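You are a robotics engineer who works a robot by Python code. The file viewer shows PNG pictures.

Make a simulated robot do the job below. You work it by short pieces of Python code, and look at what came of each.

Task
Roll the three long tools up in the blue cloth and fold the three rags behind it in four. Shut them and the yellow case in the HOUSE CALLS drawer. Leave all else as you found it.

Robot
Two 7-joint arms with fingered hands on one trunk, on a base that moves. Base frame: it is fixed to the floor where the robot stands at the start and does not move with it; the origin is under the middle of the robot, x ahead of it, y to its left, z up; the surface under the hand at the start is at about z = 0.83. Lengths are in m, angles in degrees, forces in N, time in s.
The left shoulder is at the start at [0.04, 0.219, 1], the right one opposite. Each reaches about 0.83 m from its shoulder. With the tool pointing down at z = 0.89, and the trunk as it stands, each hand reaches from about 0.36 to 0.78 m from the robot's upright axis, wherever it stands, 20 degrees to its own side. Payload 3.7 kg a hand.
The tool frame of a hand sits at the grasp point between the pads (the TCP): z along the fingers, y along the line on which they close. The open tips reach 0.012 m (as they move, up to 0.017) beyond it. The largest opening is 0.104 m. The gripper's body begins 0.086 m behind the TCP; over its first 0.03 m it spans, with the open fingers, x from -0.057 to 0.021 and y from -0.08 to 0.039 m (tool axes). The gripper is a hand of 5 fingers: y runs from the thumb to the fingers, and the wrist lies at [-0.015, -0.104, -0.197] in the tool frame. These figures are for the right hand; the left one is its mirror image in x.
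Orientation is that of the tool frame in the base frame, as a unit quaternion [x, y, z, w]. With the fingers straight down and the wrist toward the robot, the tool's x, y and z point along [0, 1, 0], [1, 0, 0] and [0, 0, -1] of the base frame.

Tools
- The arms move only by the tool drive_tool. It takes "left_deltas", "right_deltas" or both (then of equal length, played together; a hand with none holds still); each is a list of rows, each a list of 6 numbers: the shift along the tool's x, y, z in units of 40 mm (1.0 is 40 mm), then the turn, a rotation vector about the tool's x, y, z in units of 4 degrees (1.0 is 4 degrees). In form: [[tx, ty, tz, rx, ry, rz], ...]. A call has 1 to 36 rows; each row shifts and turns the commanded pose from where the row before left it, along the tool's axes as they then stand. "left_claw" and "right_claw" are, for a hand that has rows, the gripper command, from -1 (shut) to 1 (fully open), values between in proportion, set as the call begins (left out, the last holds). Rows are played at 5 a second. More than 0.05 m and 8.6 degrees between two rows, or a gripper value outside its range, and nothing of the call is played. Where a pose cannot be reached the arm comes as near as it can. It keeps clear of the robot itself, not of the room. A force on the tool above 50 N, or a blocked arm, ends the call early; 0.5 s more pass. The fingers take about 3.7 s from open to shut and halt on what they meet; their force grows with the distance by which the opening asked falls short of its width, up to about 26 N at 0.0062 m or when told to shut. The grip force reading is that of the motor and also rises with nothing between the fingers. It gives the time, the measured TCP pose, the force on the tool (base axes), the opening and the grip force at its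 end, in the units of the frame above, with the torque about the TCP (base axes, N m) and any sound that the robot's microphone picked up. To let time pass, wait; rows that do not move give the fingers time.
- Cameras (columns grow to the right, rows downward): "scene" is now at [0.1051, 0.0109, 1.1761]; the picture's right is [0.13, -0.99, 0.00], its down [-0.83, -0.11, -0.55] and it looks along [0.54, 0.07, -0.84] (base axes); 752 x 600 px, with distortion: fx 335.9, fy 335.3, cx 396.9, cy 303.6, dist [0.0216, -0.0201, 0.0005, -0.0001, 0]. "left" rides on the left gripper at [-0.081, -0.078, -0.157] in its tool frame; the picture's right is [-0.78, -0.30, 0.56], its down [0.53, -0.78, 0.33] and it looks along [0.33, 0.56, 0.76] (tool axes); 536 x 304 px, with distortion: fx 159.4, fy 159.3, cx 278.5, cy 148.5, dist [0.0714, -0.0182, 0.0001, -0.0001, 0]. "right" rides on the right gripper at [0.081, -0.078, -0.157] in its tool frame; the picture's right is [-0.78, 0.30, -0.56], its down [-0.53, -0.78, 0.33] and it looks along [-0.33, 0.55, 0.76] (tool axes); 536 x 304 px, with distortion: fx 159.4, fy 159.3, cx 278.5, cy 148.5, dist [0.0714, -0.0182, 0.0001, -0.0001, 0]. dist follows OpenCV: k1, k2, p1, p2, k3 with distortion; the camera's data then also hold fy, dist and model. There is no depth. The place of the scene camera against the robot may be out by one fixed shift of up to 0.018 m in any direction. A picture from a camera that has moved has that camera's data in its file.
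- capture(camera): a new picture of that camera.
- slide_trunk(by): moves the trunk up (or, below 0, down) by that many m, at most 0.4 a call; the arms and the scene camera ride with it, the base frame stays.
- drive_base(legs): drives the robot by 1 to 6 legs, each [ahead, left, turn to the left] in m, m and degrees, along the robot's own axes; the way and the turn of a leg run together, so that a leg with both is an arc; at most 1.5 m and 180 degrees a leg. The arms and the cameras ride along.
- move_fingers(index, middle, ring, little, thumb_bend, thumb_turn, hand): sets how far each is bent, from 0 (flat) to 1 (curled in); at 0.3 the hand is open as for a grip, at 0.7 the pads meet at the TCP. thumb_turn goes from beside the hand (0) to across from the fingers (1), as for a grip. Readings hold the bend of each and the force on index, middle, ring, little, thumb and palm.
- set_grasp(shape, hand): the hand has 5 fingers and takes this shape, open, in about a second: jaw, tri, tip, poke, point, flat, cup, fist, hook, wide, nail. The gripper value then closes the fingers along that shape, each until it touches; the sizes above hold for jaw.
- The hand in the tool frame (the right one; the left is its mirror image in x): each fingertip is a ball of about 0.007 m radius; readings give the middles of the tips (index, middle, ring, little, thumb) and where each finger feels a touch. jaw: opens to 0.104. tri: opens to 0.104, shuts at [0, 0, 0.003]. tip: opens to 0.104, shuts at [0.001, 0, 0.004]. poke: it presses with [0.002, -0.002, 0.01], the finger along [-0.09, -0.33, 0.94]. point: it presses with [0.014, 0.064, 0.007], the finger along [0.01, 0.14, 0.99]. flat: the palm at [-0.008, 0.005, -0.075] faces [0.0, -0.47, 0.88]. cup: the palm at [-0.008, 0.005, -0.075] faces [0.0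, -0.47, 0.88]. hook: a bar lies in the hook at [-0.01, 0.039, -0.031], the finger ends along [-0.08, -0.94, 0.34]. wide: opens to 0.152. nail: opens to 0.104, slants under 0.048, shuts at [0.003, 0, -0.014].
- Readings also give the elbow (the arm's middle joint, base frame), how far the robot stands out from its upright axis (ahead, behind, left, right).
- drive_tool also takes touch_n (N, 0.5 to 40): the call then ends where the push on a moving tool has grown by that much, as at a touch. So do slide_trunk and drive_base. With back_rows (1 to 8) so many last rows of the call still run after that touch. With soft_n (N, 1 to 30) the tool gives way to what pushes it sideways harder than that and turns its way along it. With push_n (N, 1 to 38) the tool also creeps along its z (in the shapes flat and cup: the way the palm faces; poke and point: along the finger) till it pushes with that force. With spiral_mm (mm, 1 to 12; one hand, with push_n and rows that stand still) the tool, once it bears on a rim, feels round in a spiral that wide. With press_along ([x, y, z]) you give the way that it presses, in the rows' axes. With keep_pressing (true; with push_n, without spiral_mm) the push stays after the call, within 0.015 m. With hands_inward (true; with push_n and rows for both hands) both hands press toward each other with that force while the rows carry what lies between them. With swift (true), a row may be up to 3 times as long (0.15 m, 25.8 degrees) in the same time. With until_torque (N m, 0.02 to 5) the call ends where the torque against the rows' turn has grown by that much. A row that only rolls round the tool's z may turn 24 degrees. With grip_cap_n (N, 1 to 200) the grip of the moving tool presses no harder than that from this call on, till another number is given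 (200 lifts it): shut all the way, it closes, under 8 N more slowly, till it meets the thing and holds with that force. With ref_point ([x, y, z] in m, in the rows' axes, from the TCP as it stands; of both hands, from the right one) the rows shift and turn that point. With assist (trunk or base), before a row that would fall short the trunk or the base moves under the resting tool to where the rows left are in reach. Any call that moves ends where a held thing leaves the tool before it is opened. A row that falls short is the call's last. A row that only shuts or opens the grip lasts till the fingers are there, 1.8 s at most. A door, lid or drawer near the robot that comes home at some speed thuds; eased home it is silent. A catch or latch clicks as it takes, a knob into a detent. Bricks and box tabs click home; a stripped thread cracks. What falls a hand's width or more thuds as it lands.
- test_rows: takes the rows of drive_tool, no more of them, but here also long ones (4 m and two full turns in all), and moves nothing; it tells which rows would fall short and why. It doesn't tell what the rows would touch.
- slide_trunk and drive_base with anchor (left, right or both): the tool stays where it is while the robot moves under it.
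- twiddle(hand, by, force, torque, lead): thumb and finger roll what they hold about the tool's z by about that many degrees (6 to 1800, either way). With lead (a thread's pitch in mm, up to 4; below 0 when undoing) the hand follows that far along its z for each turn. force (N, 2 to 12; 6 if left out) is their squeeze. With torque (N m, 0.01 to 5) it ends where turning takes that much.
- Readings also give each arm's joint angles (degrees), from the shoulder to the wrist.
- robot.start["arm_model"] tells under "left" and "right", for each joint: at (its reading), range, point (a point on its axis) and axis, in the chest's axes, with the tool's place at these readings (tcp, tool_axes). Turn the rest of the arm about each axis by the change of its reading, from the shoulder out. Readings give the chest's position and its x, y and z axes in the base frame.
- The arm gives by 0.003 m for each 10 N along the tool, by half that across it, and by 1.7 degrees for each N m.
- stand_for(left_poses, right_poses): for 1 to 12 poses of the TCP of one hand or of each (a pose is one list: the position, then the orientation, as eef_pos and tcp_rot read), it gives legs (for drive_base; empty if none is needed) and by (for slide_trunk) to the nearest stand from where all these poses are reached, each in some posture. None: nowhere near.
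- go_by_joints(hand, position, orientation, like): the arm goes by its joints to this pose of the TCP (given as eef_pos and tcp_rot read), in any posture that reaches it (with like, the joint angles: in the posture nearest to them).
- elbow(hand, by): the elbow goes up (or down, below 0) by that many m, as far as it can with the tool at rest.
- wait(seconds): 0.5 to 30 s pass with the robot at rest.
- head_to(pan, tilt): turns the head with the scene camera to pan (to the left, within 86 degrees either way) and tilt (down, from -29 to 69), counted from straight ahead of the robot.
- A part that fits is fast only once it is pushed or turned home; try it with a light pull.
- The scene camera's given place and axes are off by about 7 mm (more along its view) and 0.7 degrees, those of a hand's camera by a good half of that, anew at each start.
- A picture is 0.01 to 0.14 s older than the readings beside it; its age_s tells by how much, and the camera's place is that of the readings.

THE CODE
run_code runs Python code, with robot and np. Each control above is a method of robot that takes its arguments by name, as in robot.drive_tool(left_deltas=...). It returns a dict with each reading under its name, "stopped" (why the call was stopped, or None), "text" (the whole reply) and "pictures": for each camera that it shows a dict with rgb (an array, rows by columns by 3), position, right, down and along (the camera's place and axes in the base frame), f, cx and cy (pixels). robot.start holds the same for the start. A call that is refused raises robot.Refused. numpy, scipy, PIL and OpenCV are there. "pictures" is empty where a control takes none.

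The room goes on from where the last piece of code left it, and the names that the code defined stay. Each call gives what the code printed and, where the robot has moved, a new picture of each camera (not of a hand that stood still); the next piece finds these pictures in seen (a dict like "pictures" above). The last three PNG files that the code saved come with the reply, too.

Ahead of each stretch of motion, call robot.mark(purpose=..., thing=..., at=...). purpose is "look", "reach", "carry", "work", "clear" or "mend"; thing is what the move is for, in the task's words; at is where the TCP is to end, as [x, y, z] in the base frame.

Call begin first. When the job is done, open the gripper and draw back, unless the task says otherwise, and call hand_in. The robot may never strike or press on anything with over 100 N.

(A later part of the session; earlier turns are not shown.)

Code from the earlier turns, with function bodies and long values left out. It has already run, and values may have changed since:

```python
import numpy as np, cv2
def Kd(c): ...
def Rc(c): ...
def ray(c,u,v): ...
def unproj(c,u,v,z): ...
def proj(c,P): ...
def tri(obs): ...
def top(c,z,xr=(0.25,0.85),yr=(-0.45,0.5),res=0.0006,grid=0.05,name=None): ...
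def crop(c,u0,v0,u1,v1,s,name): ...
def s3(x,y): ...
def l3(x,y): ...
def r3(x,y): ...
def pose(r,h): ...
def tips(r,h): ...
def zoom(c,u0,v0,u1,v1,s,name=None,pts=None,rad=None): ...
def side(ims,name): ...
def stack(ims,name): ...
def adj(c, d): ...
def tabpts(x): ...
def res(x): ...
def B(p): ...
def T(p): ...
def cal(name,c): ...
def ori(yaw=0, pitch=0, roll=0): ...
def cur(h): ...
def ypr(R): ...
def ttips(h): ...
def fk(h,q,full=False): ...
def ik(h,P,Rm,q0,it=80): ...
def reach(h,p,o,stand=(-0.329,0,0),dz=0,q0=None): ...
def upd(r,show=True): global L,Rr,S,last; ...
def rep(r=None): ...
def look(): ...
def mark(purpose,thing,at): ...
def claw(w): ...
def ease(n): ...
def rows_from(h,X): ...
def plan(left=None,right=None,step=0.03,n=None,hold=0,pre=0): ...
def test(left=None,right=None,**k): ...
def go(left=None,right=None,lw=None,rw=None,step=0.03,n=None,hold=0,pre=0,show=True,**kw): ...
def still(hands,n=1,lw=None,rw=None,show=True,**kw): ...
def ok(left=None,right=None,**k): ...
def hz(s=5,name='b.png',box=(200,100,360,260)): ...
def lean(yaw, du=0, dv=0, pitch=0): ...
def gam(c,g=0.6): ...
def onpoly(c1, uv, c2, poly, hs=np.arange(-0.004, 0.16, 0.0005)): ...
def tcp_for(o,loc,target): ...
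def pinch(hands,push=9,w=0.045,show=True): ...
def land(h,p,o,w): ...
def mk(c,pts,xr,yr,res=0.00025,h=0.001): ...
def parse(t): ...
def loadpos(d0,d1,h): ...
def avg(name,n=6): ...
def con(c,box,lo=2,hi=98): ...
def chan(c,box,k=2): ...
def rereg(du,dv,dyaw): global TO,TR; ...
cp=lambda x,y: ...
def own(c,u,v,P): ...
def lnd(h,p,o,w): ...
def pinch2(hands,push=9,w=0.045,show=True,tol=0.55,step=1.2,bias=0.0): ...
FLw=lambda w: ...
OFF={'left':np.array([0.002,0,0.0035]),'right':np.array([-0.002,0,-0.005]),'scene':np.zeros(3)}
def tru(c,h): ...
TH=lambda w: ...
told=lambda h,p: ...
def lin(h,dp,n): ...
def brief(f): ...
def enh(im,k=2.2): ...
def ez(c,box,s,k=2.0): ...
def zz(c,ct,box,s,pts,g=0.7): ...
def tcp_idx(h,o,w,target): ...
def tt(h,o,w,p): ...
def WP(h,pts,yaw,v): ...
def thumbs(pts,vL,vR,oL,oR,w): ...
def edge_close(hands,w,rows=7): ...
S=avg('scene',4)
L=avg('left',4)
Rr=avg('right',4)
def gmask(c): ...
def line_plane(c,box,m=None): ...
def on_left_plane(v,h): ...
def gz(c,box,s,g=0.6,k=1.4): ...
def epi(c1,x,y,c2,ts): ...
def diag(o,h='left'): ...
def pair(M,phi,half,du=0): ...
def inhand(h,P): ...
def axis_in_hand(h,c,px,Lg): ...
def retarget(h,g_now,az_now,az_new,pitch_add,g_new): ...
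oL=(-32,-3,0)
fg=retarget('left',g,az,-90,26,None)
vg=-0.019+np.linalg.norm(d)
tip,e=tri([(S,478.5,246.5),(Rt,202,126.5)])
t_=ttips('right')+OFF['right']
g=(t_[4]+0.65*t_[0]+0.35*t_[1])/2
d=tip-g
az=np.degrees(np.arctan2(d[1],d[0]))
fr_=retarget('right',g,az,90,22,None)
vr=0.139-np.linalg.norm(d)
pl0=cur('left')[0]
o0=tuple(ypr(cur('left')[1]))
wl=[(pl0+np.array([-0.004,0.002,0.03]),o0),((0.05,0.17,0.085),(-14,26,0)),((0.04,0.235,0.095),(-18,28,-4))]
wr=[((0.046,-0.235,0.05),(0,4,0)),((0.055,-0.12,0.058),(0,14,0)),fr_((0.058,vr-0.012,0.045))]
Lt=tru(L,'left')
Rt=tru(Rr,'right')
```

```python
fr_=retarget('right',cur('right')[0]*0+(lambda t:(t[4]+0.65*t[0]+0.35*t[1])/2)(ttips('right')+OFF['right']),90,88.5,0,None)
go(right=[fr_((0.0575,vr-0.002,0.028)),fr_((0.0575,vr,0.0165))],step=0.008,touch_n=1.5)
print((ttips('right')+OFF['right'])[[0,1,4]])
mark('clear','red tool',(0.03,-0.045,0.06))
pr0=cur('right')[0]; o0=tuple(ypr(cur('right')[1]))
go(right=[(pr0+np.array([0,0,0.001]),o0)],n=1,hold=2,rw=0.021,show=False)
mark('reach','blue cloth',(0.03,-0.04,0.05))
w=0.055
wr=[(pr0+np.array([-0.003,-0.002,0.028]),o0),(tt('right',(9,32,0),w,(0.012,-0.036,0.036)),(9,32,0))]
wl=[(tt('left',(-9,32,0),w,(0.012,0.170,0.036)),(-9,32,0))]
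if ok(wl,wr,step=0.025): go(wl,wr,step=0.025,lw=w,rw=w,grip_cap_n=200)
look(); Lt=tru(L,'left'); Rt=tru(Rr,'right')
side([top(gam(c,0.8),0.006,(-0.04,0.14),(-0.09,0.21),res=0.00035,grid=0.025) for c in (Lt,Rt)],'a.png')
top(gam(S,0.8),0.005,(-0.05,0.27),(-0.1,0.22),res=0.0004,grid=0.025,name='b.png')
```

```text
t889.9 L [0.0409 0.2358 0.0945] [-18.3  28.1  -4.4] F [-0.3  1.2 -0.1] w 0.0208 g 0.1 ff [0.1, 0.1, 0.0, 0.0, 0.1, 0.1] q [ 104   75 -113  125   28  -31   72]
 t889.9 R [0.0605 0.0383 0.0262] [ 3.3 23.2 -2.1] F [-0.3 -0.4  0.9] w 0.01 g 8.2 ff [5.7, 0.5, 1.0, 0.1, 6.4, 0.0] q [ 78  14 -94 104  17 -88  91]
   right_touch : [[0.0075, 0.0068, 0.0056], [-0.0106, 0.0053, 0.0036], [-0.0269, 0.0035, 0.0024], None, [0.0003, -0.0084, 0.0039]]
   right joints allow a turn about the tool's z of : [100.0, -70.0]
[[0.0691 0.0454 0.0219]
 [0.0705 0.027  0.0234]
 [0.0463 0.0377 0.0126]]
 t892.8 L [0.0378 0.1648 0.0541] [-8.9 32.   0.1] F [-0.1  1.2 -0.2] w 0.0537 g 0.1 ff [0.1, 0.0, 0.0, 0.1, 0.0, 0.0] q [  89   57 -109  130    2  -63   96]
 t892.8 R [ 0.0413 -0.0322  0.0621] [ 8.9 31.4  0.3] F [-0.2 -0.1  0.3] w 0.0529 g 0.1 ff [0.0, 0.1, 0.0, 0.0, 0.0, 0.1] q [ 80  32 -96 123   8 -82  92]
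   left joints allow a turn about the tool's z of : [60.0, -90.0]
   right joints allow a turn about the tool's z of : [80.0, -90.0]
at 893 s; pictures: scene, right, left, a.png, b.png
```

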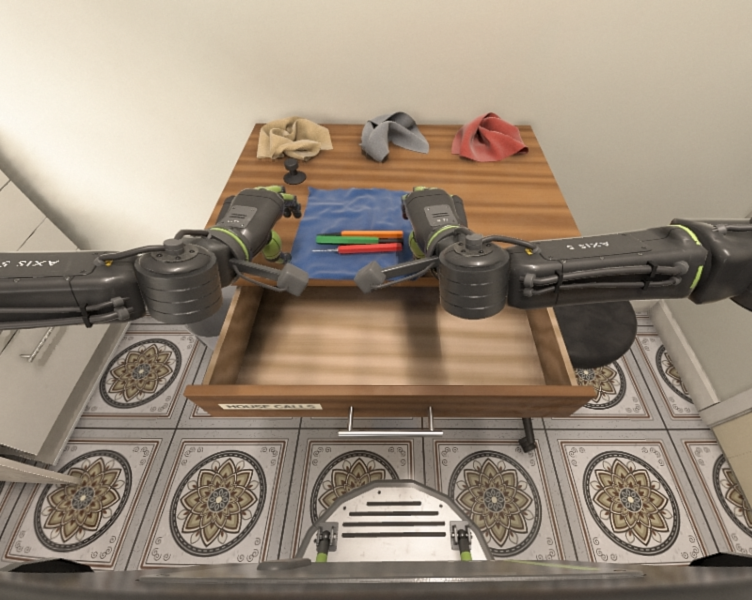

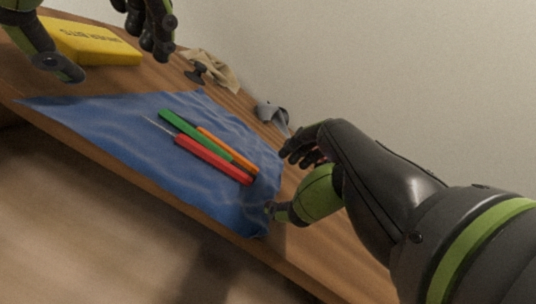

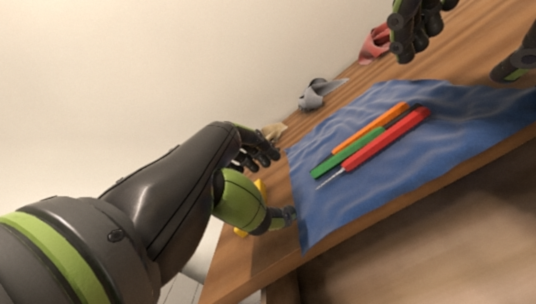

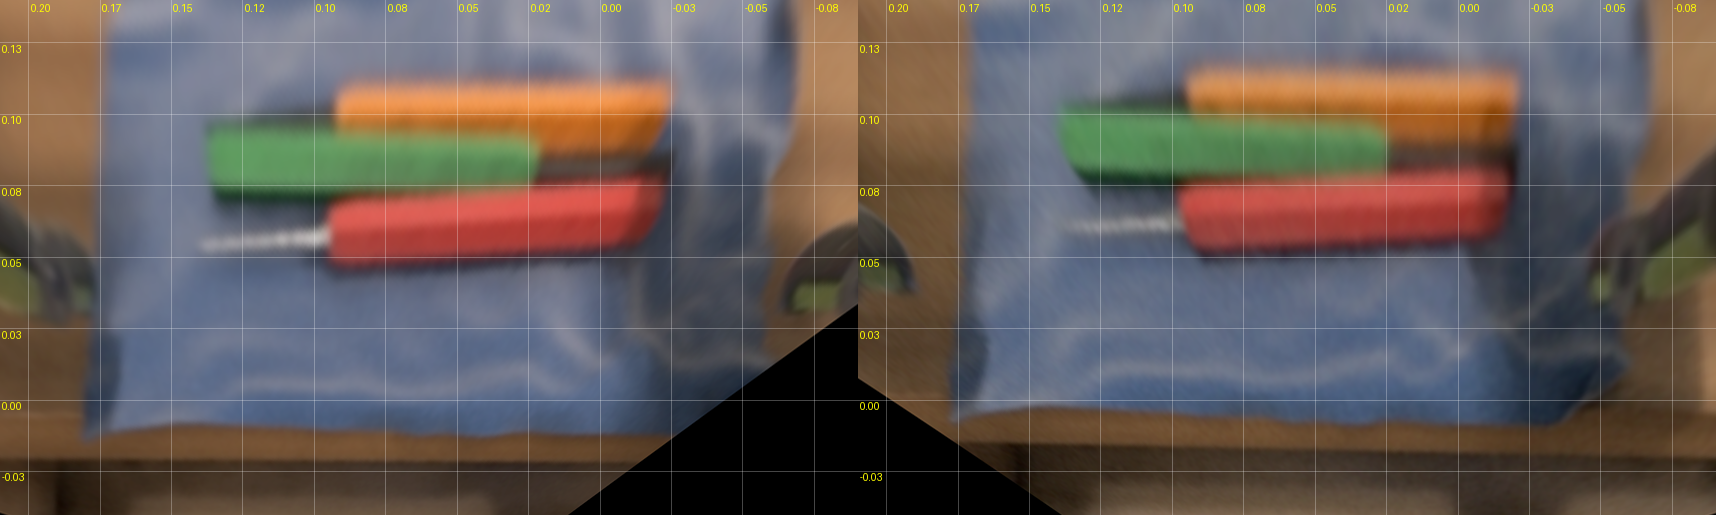

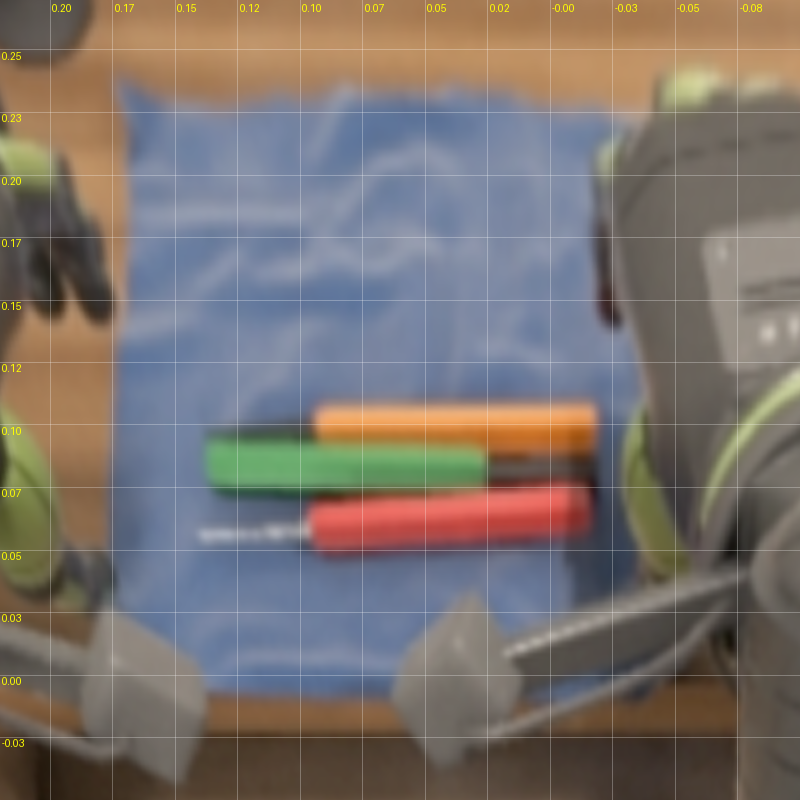

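```python
oL=(-9,32,0); oR=(9,32,0); w=0.055
mark('work','blue cloth',tt('right',oR,w,(0.007,-0.027,0.0095)))
wl,wr=thumbs([(0.021,0.022),(0.022,0.011)],0.167,-0.027,oL,oR,w)
go(wl,wr,step=0.008,touch_n=3,show=False)
pa=[float(x) for x in cur('right')[1].inv().apply([0,0,-1])]
r=still(['left','right'],3,push_n=4,press_along=pa)
dp=np.array([-0.0145,0,0])
r=robot.drive_tool(left_deltas=lin('left',dp,5),right_deltas=lin('right',dp,5),push_n=4,press_along=pa); upd(r)
print((ttips('left')+OFF['left'])[4],(ttips('right')+OFF['right'])[4])
look(); Lt=tru(L,'left'); Rt=tru(Rr,'right')
side([top(gam(c,0.8),0.003,(-0.04,0.14),(-0.09,0.21),res=0.00035,grid=0.025) for c in (Lt,Rt)],'a.png')
top(gam(S,0.8),0.003,(-0.05,0.27),(-0.1,0.22),res=0.0004,grid=0.025,name='b.png')
```

```text
t895.7 L [0.0474 0.1628 0.0257] [-8.9 31.9  0.2] F [-0.9  2.3  4.5] w 0.0529 g 0.1 ff [0.0, 0.1, 0.0, 0.0, 3.6, 0.0] q [  84   55 -109  126   -2  -61   98]
 t895.7 R [ 0.0509 -0.0229  0.0345] [ 9.  32.3  0.1] F [-0.4 -0.6  3.1] w 0.0532 g 0.0 ff [0.1, 0.0, 0.0, 0.0, 1.3, 0.0] q [ 77  30 -99 118   2 -80  95]
   left_mean force : [-0.08, 1.54, 2.1]
   left_touch : [None, None, None, None, [-0.0031, -0.0377, 0.0121]]
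   right_mean force : [-0.47, -0.21, 1.91]
   right_touch : [None, None, None, None, [0.0036, -0.0381, 0.0119]]
   left joints allow a turn about the tool's z of : [330.0, -100.0]
   right joints allow a turn about the tool's z of : [50.0, -90.0]
 t897.2 L [0.0346 0.1628 0.0263] [-8.9 32.2  0.2] F [1.5 1.1 4.3] w 0.0545 g 0.0 ff [0.0, 0.1, 0.1, 0.0, 3.5, 0.1] q [  83   56 -109  129   -4  -63   98]
 t897.2 R [ 0.0389 -0.0225  0.035 ] [ 8.8 32.4  0.1] F [ 1.2 -0.2  4.6] w 0.0543 g 0.1 ff [0.0, 0.1, 0.0, 0.0, 2.4, 0.0] q [ 76  30 -99 121   2 -82  95]
   left_touch : [None, None, None, None, [-0.0042, -0.037, 0.0118]]
   right_touch : [None, None, None, None, [0.0042, -0.0393, 0.0117]]
   left joints allow a turn about the tool's z of : [330.0, -90.0]
   right joints allow a turn about the tool's z of : [50.0, -90.0]
[0.0097 0.1672 0.0086] [ 0.0093 -0.026   0.0091]
at 897 s; pictures: scene, right, left, a.png, b.png
```

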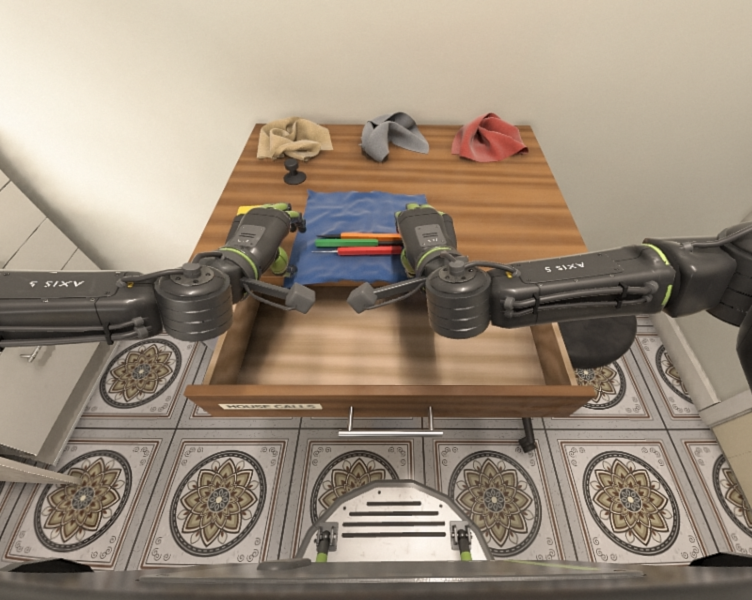

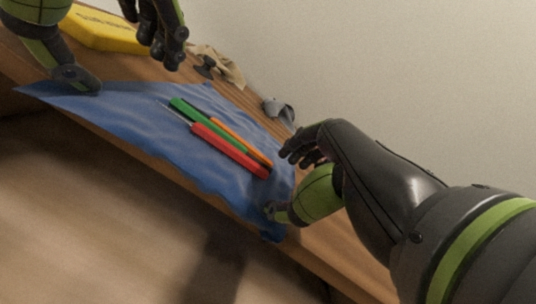

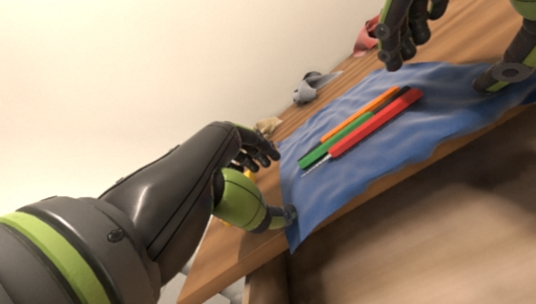

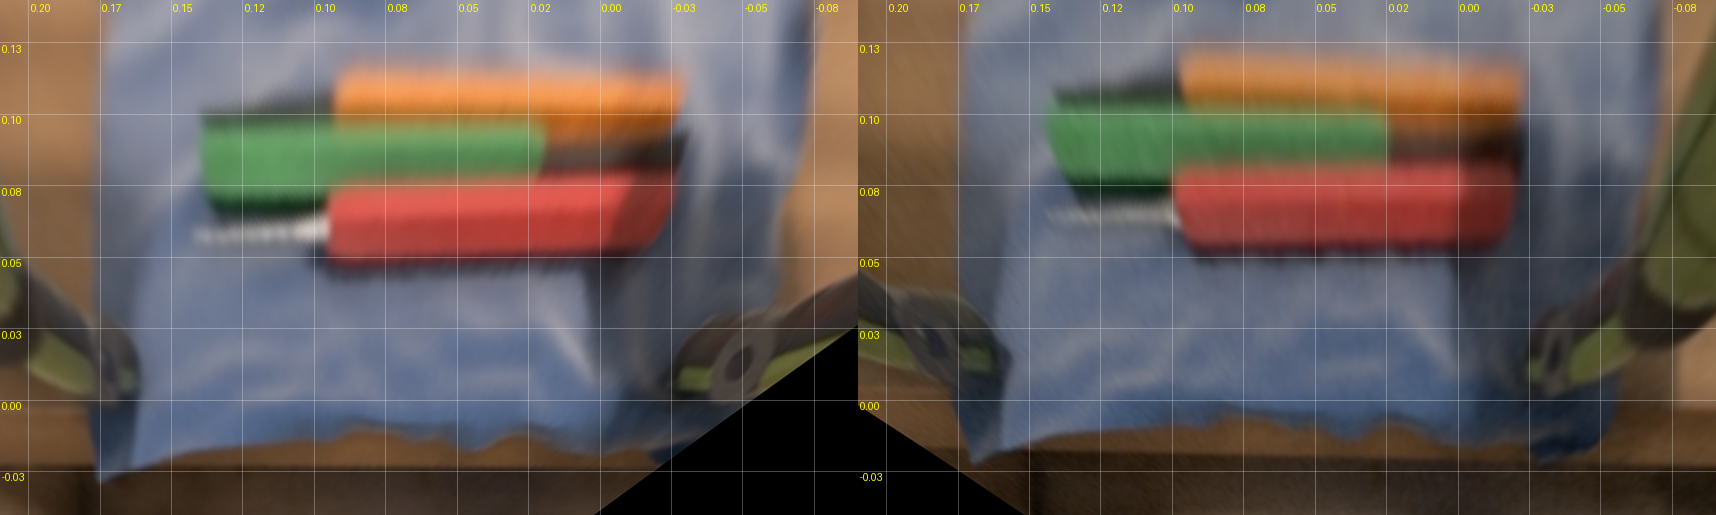

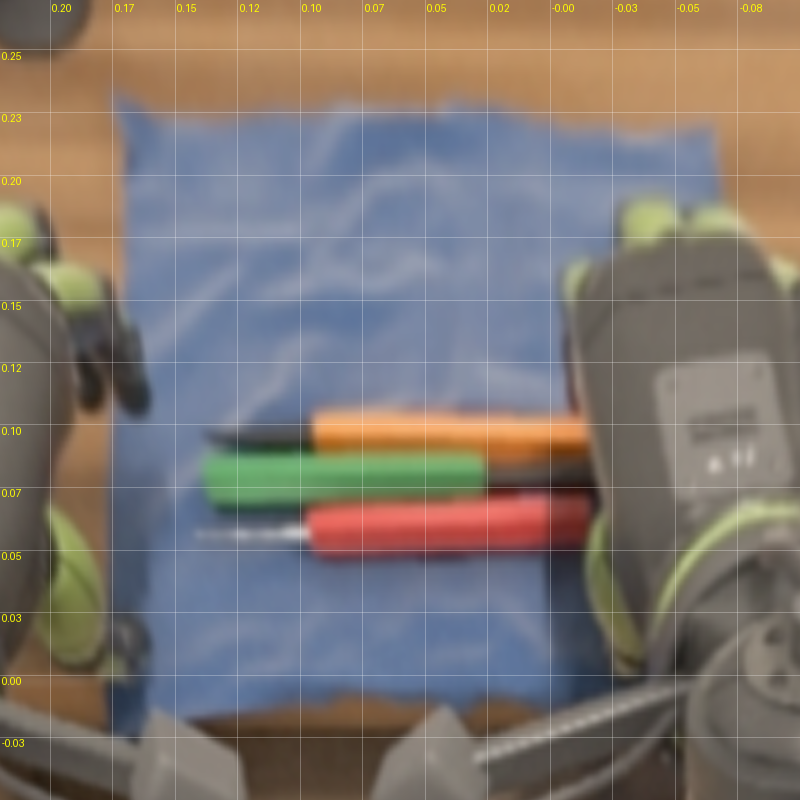

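```python
oL=(-8,46,0); oR=(8,46,0); w=0.045
mark('reach','blue cloth',tt('right',oR,w,(-0.011,-0.042,0.002)))
wl=[(tt('left',(-9,35,0),0.052,(0.003,0.167,0.021)),(-9,35,0))]+[(tt('left',oL,w,(u,0.166,z)),oL) for u,z in [(-0.026,0.02),(-0.038,0.003),(-0.033,-0.018)]]
wr=[(tt('right',(9,35,0),0.052,(0.003,-0.029,0.021)),(9,35,0))]+[(tt('right',oR,w,(u,-0.041,z)),oR) for u,z in [(-0.024,0.02),(-0.036,0.003),(-0.032,-0.02)]]
if ok(wl,wr,step=0.016): go(wl,wr,step=0.016,lw=w,rw=w)
look(); Lt=tru(L,'left'); Rt=tru(Rr,'right')
side([gz(L,(230,130,370,250),6),gz(Rr,(190,130,330,250),6)],'a.png')
```

```text
t900.0 L [-0.0177  0.1639 -0.0012] [-8.2 45.9 -0.3] F [-0.3  1.2  0.1] w 0.0446 g 0.1 ff [0.0, 0.1, 0.0, 0.0, 0.0, 0.0] q [  67   57 -114  133  -38  -76  110]
 t900.0 R [-0.0125 -0.0385  0.0059] [ 8.  46.1 -0.2] F [-0.4 -0.1  0.4] w 0.0432 g 0.2 ff [0.1, 0.0, 0.1, 0.0, 0.0, 0.1] q [  67   30 -111  126  -28  -94  102]
   left joints allow a turn about the tool's z of : [90.0, -110.0]
   right joints allow a turn about the tool's z of : [90.0, -110.0]
at 900 s; pictures: scene, right, left, a.png
```

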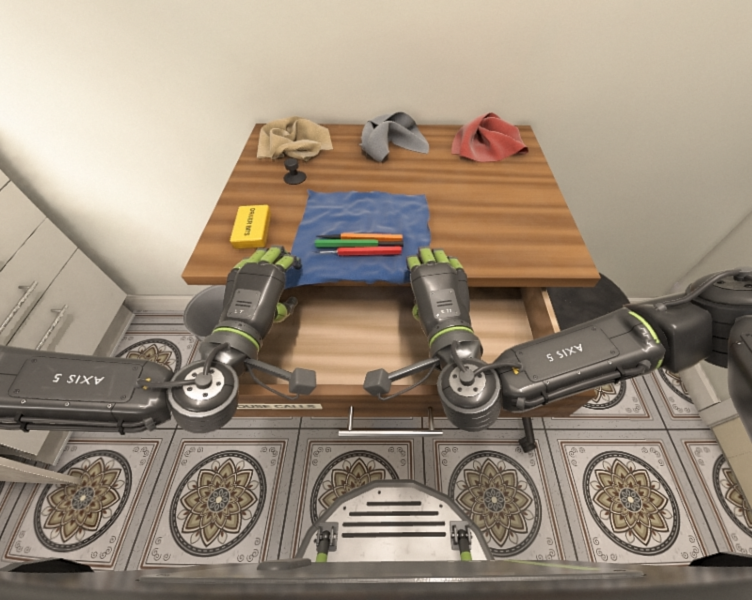

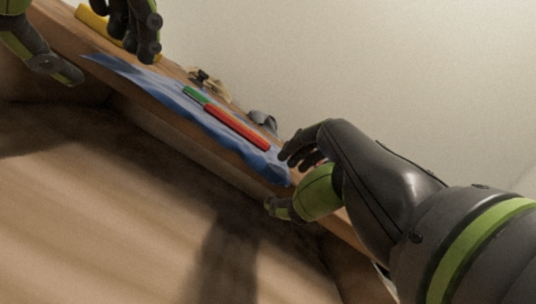

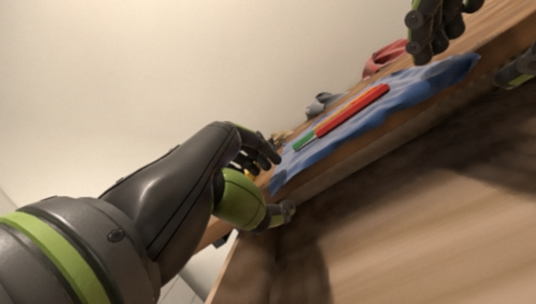

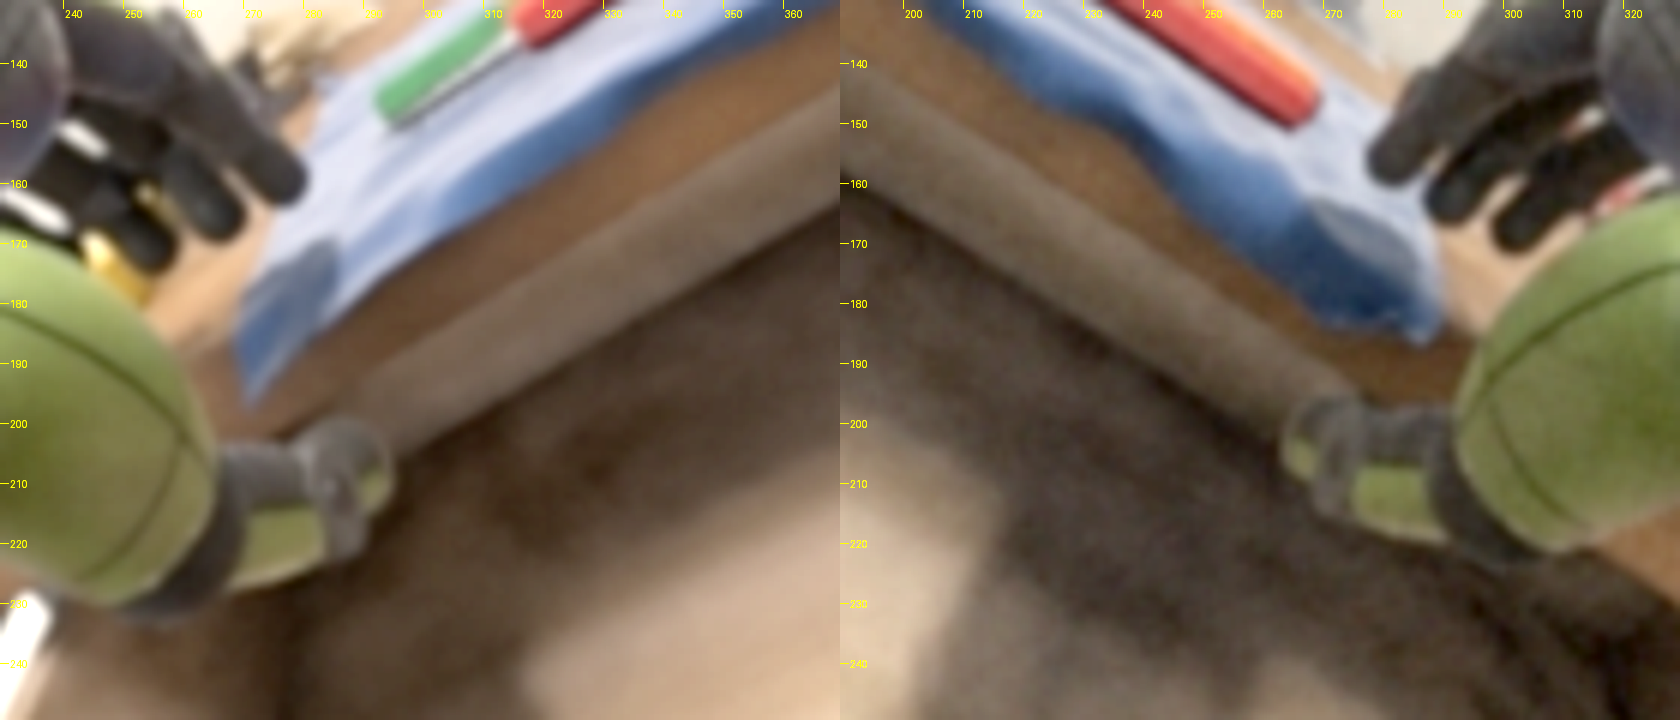

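```python
wl,wr=thumbs([(-0.02,-0.023),(-0.0125,-0.016),(-0.0115,-0.004),(-0.011,0.002)],0.166,-0.041,oL,oR,w)
go(wl,wr,n=7,show=False)
L1,R1=L,Rr
edge_close(['left','right'],w)
side([gz(L1,(230,130,340,240),4),gz(R1,(220,130,330,240),4),gz(L,(230,130,340,240),4),gz(Rr,(220,130,330,240),4)],'a.png')
```

```text
t904.3 L [-0.0062  0.1643  0.0103] [-8.2 45.9 -0.2] F [-0.1  1.5  0. ] w 0.0 g 26.6 ff [0.1, 0.0, 0.0, 0.1, 0.0, 0.1] q [  70   58 -113  133  -35  -75  109]
 t904.3 R [-0.0019 -0.0405  0.0188] [ 8.  46.1 -0.2] F [-0.1 -0.1  0.4] w 0.0 g 25.6 ff [0.1, 0.1, 0.1, 0.0, 0.0, 0.0] q [  69   31 -109  127  -25  -92  102]
   left_mean force : [0.22, 1.21, 0.04]
   right_mean force : [-0.21, 0.03, 0.34]
   left joints allow a turn about the tool's z of : [90.0, -110.0]
   right joints allow a turn about the tool's z of : [90.0, -110.0]
at 904 s; pictures: scene, right, left, a.png
```

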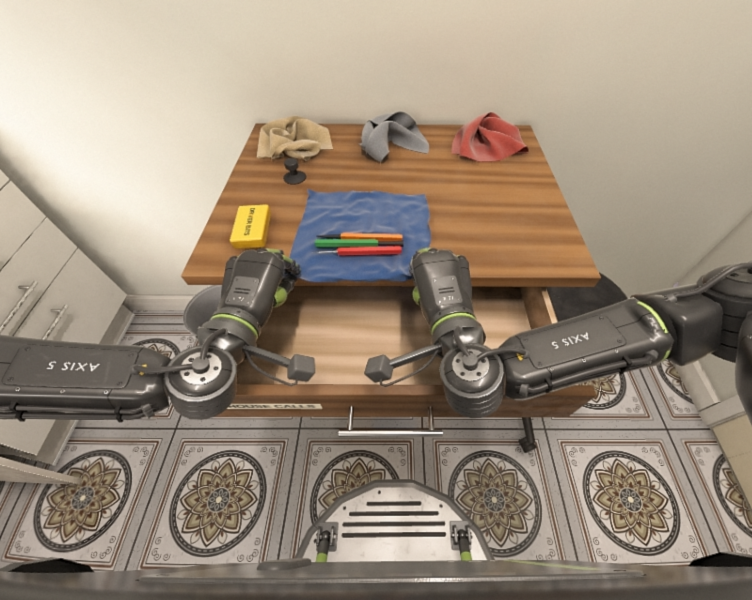

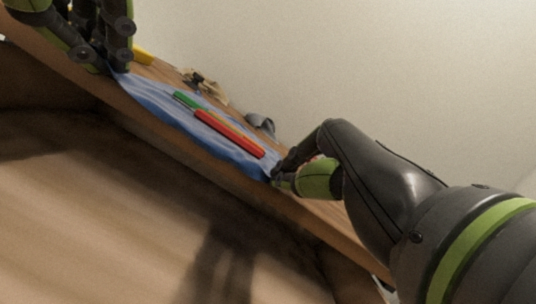

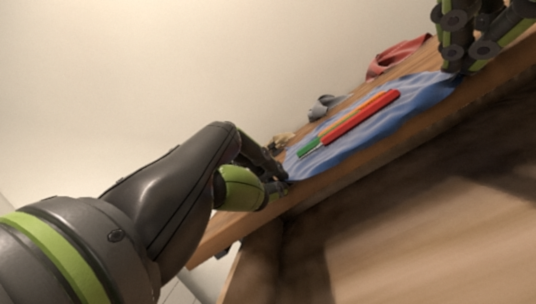

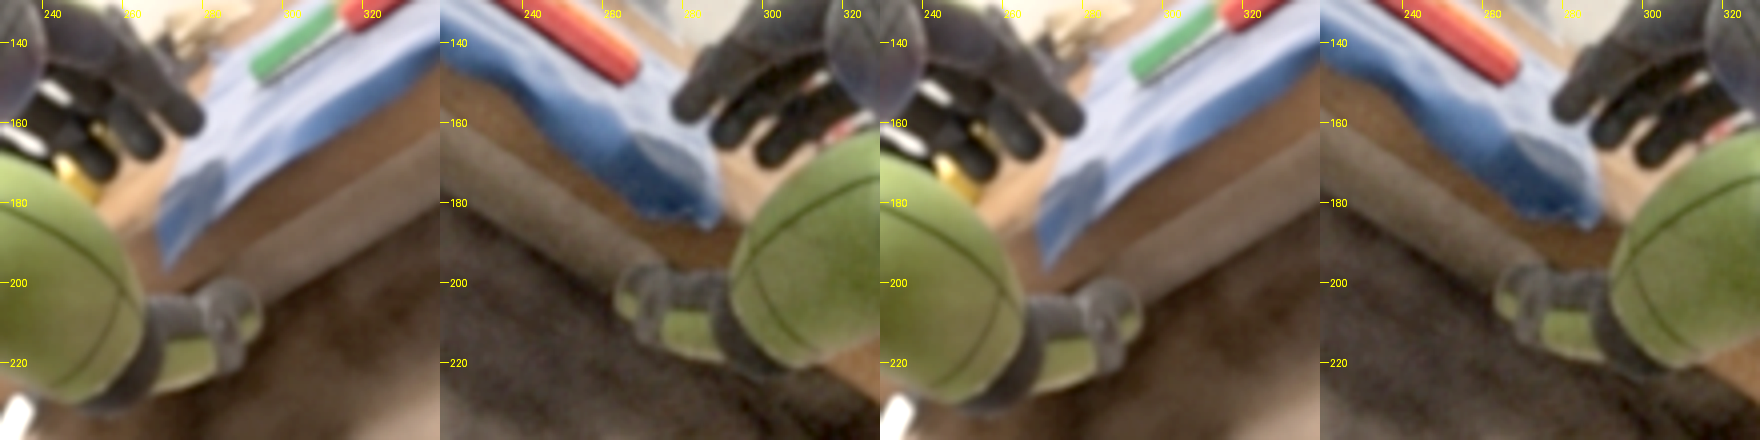

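```python
def both(pts,vL,vR,duR=0.0,yaw=8):
    wl=[(told('left',(u,vL,z)),(-yaw,p,-r)) for u,z,p,r in pts]
    wr=[(told('right',(u+duR,vR,z)),(yaw,p,r)) for u,z,p,r in pts]
    return wl,wr
wl,wr=both([(0.009,0.036,38,2),(0.037,0.056,20,5),(0.068,0.051,0,8),(0.090,0.036,-14,9)],0.1655,-0.0425,0.002)
mark('work','blue cloth',wr[-1][0])
if ok(wl,wr,step=0.016): go(wl,wr,step=0.016,hold=1)
look(); Lt=tru(L,'left'); Rt=tru(Rr,'right')
side([top(gam(c,0.8),0.018,(0.0,0.2),(-0.09,0.21),res=0.00035,grid=0.025) for c in (Lt,Rt)],'a.png')
gz(S,(280,180,450,290),9,0.7,1.3).save('b.png')
```

```text
t908.8 L [0.0884 0.1656 0.0327] [ -7.9 -14.   -8.9] F [ 0.3 -0.6  0.5] w 0.0 g 25.7 ff [0.1, 0.0, 0.0, 0.0, 0.1, 0.0] q [ 100   40 -107   87   89  -57   42]
 t908.8 R [ 0.0937 -0.0418  0.0407] [  7.7 -14.    9.3] F [-0.1  1.3 -0.2] w 0.0 g 25.8 ff [0.1, 0.1, 0.0, 0.0, 0.0, 0.1] q [ 87  24 -86  81  75 -70  52]
   left joints allow a turn about the tool's z of : [90.0, -120.0]
   right joints allow a turn about the tool's z of : [90.0, -90.0]
at 909 s; pictures: scene, right, left, a.png, b.png
```

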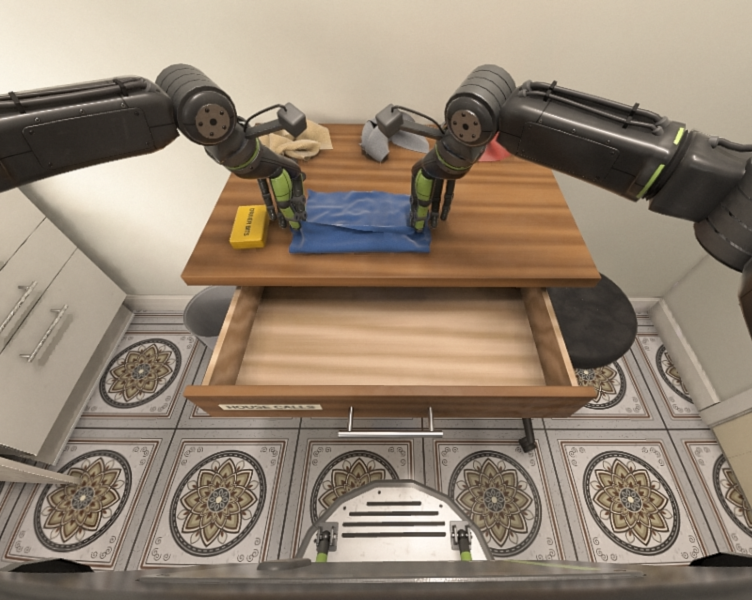

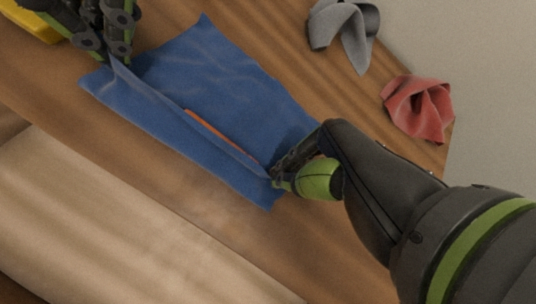

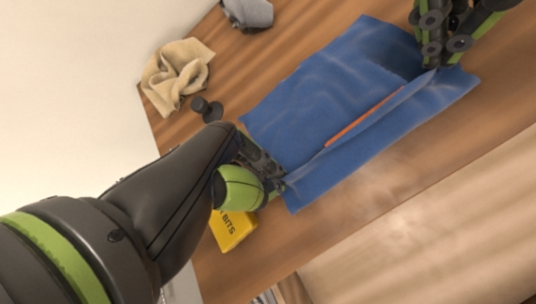

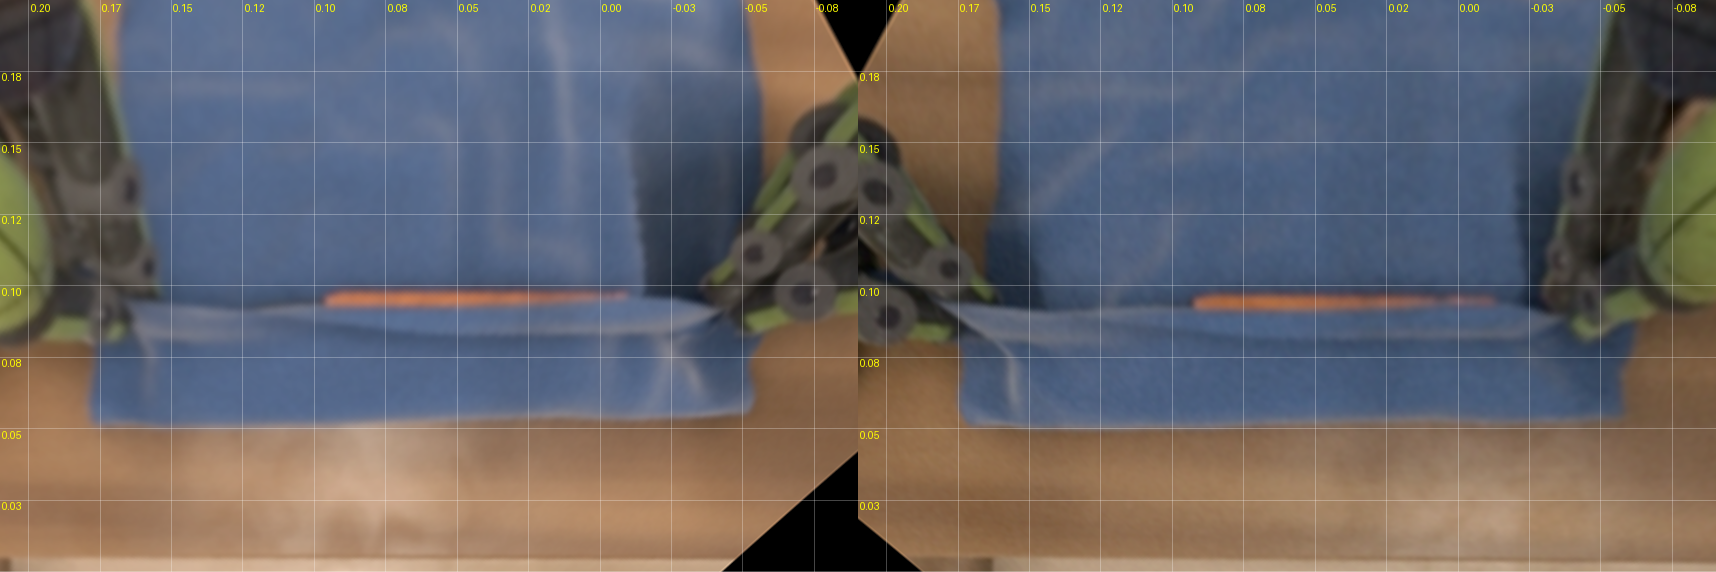

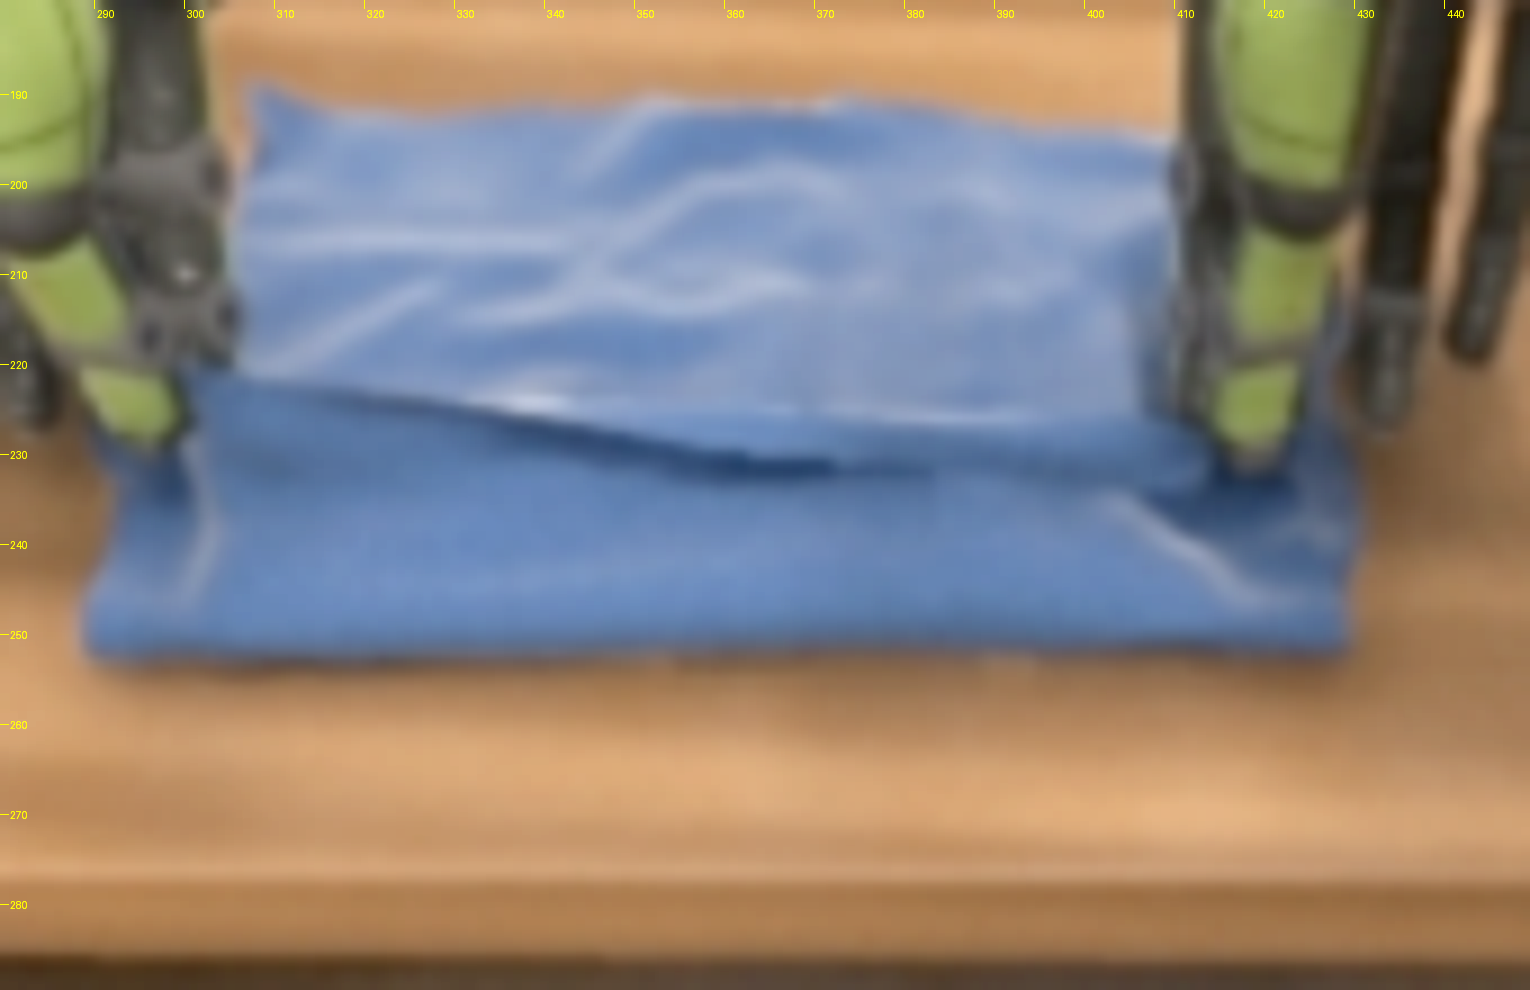

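```python
wl,wr=both([(0.104,0.029,-26,8),(0.113,0.020,-32,7),(0.114,0.0135,-32,6)],0.1645,-0.0405,0.001)
mark('work','blue cloth',wr[-1][0])
if ok(wl,wr,step=0.010): go(wl,wr,step=0.010,hold=1,touch_n=5)
look(); Lt=tru(L,'left'); Rt=tru(Rr,'right')
side([top(gam(c,0.8),0.014,(0.03,0.2),(-0.09,0.21),res=0.00035,grid=0.025) for c in (Lt,Rt)],'a.png')
gz(S,(280,180,450,270),9,0.7,1.3).save('b.png')
```

```text
STOPPED: stopped in row 12 (right hand): the force on the tool changed by as much as was asked; the commanded pose now lies on the row's line, as far along as the tool got
 t912.0 L [0.1117 0.1639 0.0113] [ -7.9 -32.   -6.3] F [ 0.1 -0.2  0.2] w 0.0 g 25.8 ff [0.0, 0.0, 0.0, 0.0, 0.0, 0.1] q [  94   23 -105   54  105  -74   21]
 t912.0 R [ 0.1181 -0.0398  0.0219] [  8.3 -32.2   6.5] F [0.  0.3 1. ] w 0.0 g 25.8 ff [0.1, 0.0, 0.0, 0.0, 0.1, 0.1] q [ 87   6 -85  41  88 -83  27]
   left joints allow a turn about the tool's z of : [40.0, -70.0]
   right joints allow a turn about the tool's z of : [40.0, -30.0]
   stopped in row 12 (right hand) : the force on the tool changed by as much as was asked; the commanded pose now lies on the row's line, as far along as the tool got
at 912 s; pictures: scene, right, left, a.png, b.png
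```

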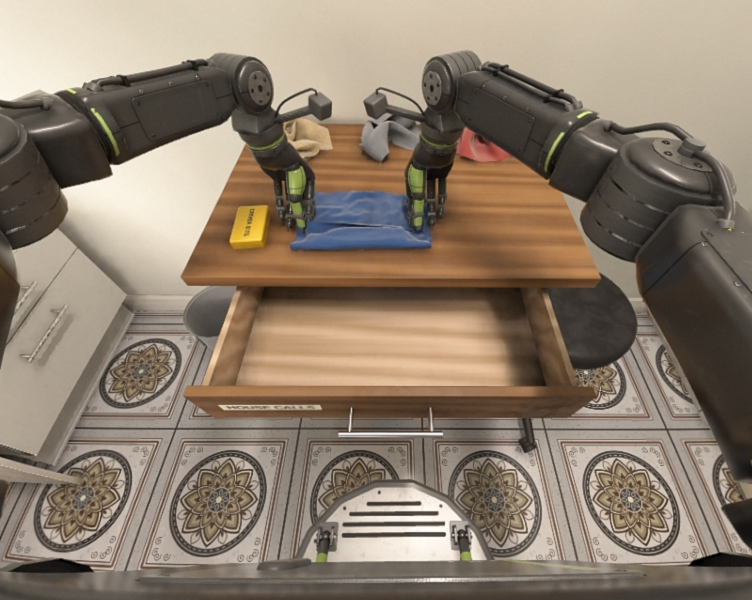

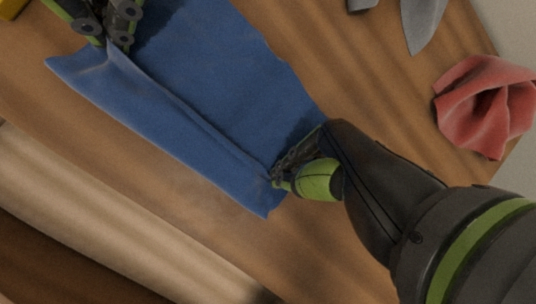

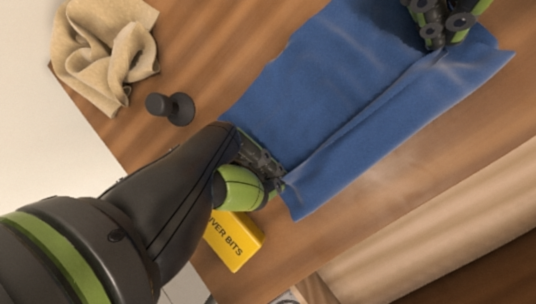

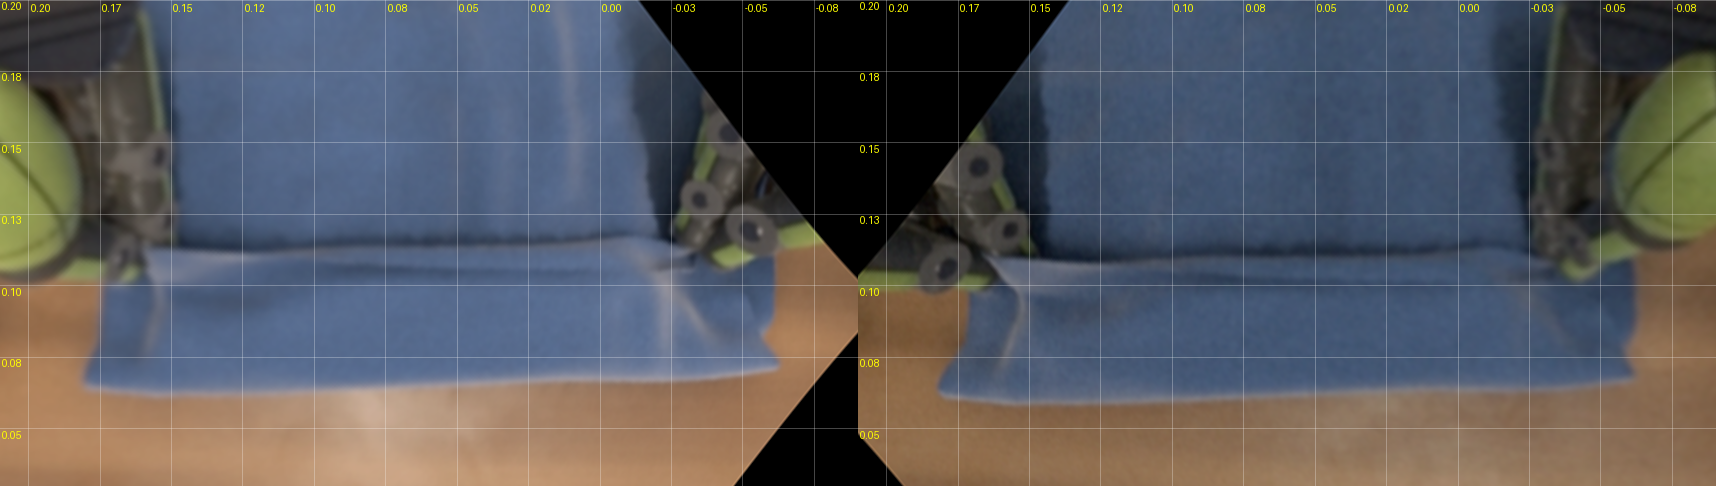

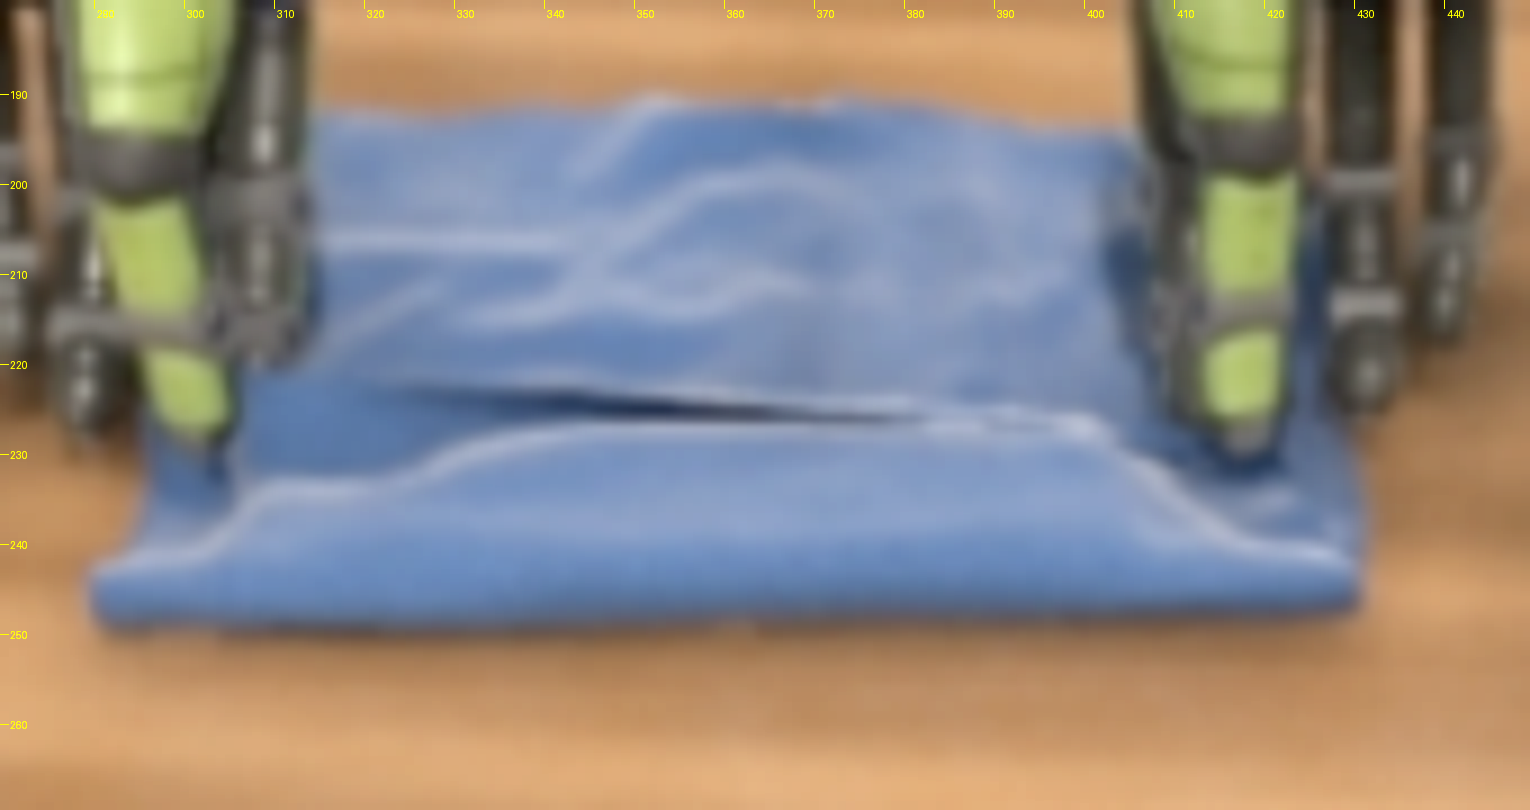

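```python
mark('clear','blue cloth',(0.17,-0.05,0.055))
pl0=cur('left')[0]; pr0=cur('right')[0]
yl=cur('left')[1].apply([0,1,0]); yr=cur('right')[1].apply([0,1,0])
go([(pl0-yl*0.004+np.array([0,-0.003,0.001]),(-8,-32,-6))],[(pr0-yr*0.004+np.array([0,0.003,0.001]),(8,-32,6))],n=2,hold=3,lw=0.016,rw=0.016,show=False)
oL=(-9,0,0); oR=(9,0,0); w=0.04
wl=[(pl0+np.array([0.008,0.008,0.024]),(-9,-28,-6)),((0.16,0.165,0.05),(-10,-12,-4)),(told('left',(0.195,0.156,0.042)),oL)]
wr=[(pr0+np.array([0.008,-0.008,0.024]),(9,-28,6)),((0.16,-0.055,0.058),(10,-12,4)),(told('right',(0.19,-0.052,0.042)),oR)]
mark('reach','blue cloth',wr[-1][0])
if ok(wl,wr,step=0.022): 
    go(wl[:1],wr[:1],n=3,show=False)
    go(wl[1:],wr[1:],step=0.022,lw=w,rw=w)
La=avg('left',3);Ra=avg('right',4);Sa=avg('scene',3); Lt=tru(La,'left'); Rt=tru(Ra,'right')
side([top(gam(c,0.8),0.004,(0.05,0.27),(-0.1,0.21),res=0.00035,grid=0.025) for c in (Lt,Rt)],'a.png')
gz(Sa,(280,170,450,270),9,0.7,1.3).save('b.png')
```

```text
t918.0 L [0.1921 0.1564 0.0389] [-8.9  0.3 -0.1] F [-0.1  1.1 -0.1] w 0.0381 g 0.1 ff [0.0, 0.0, 0.0, 0.0, 0.0, 0.1] q [  99   29 -110   71   78  -48   42]
 t918.0 R [ 0.1916 -0.0522  0.0473] [ 8.8 -0.3  0.2] F [ 0.1 -0.6  0. ] w 0.0394 g 0.1 ff [0.0, 0.0, 0.0, 0.0, 0.1, 0.0] q [ 90  16 -91  65  65 -61  46]
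   left joints allow a turn about the tool's z of : [60.0, -80.0]
   right joints allow a turn about the tool's z of : [60.0, -60.0]
at 918 s; pictures: scene, right, left, a.png, b.png
```

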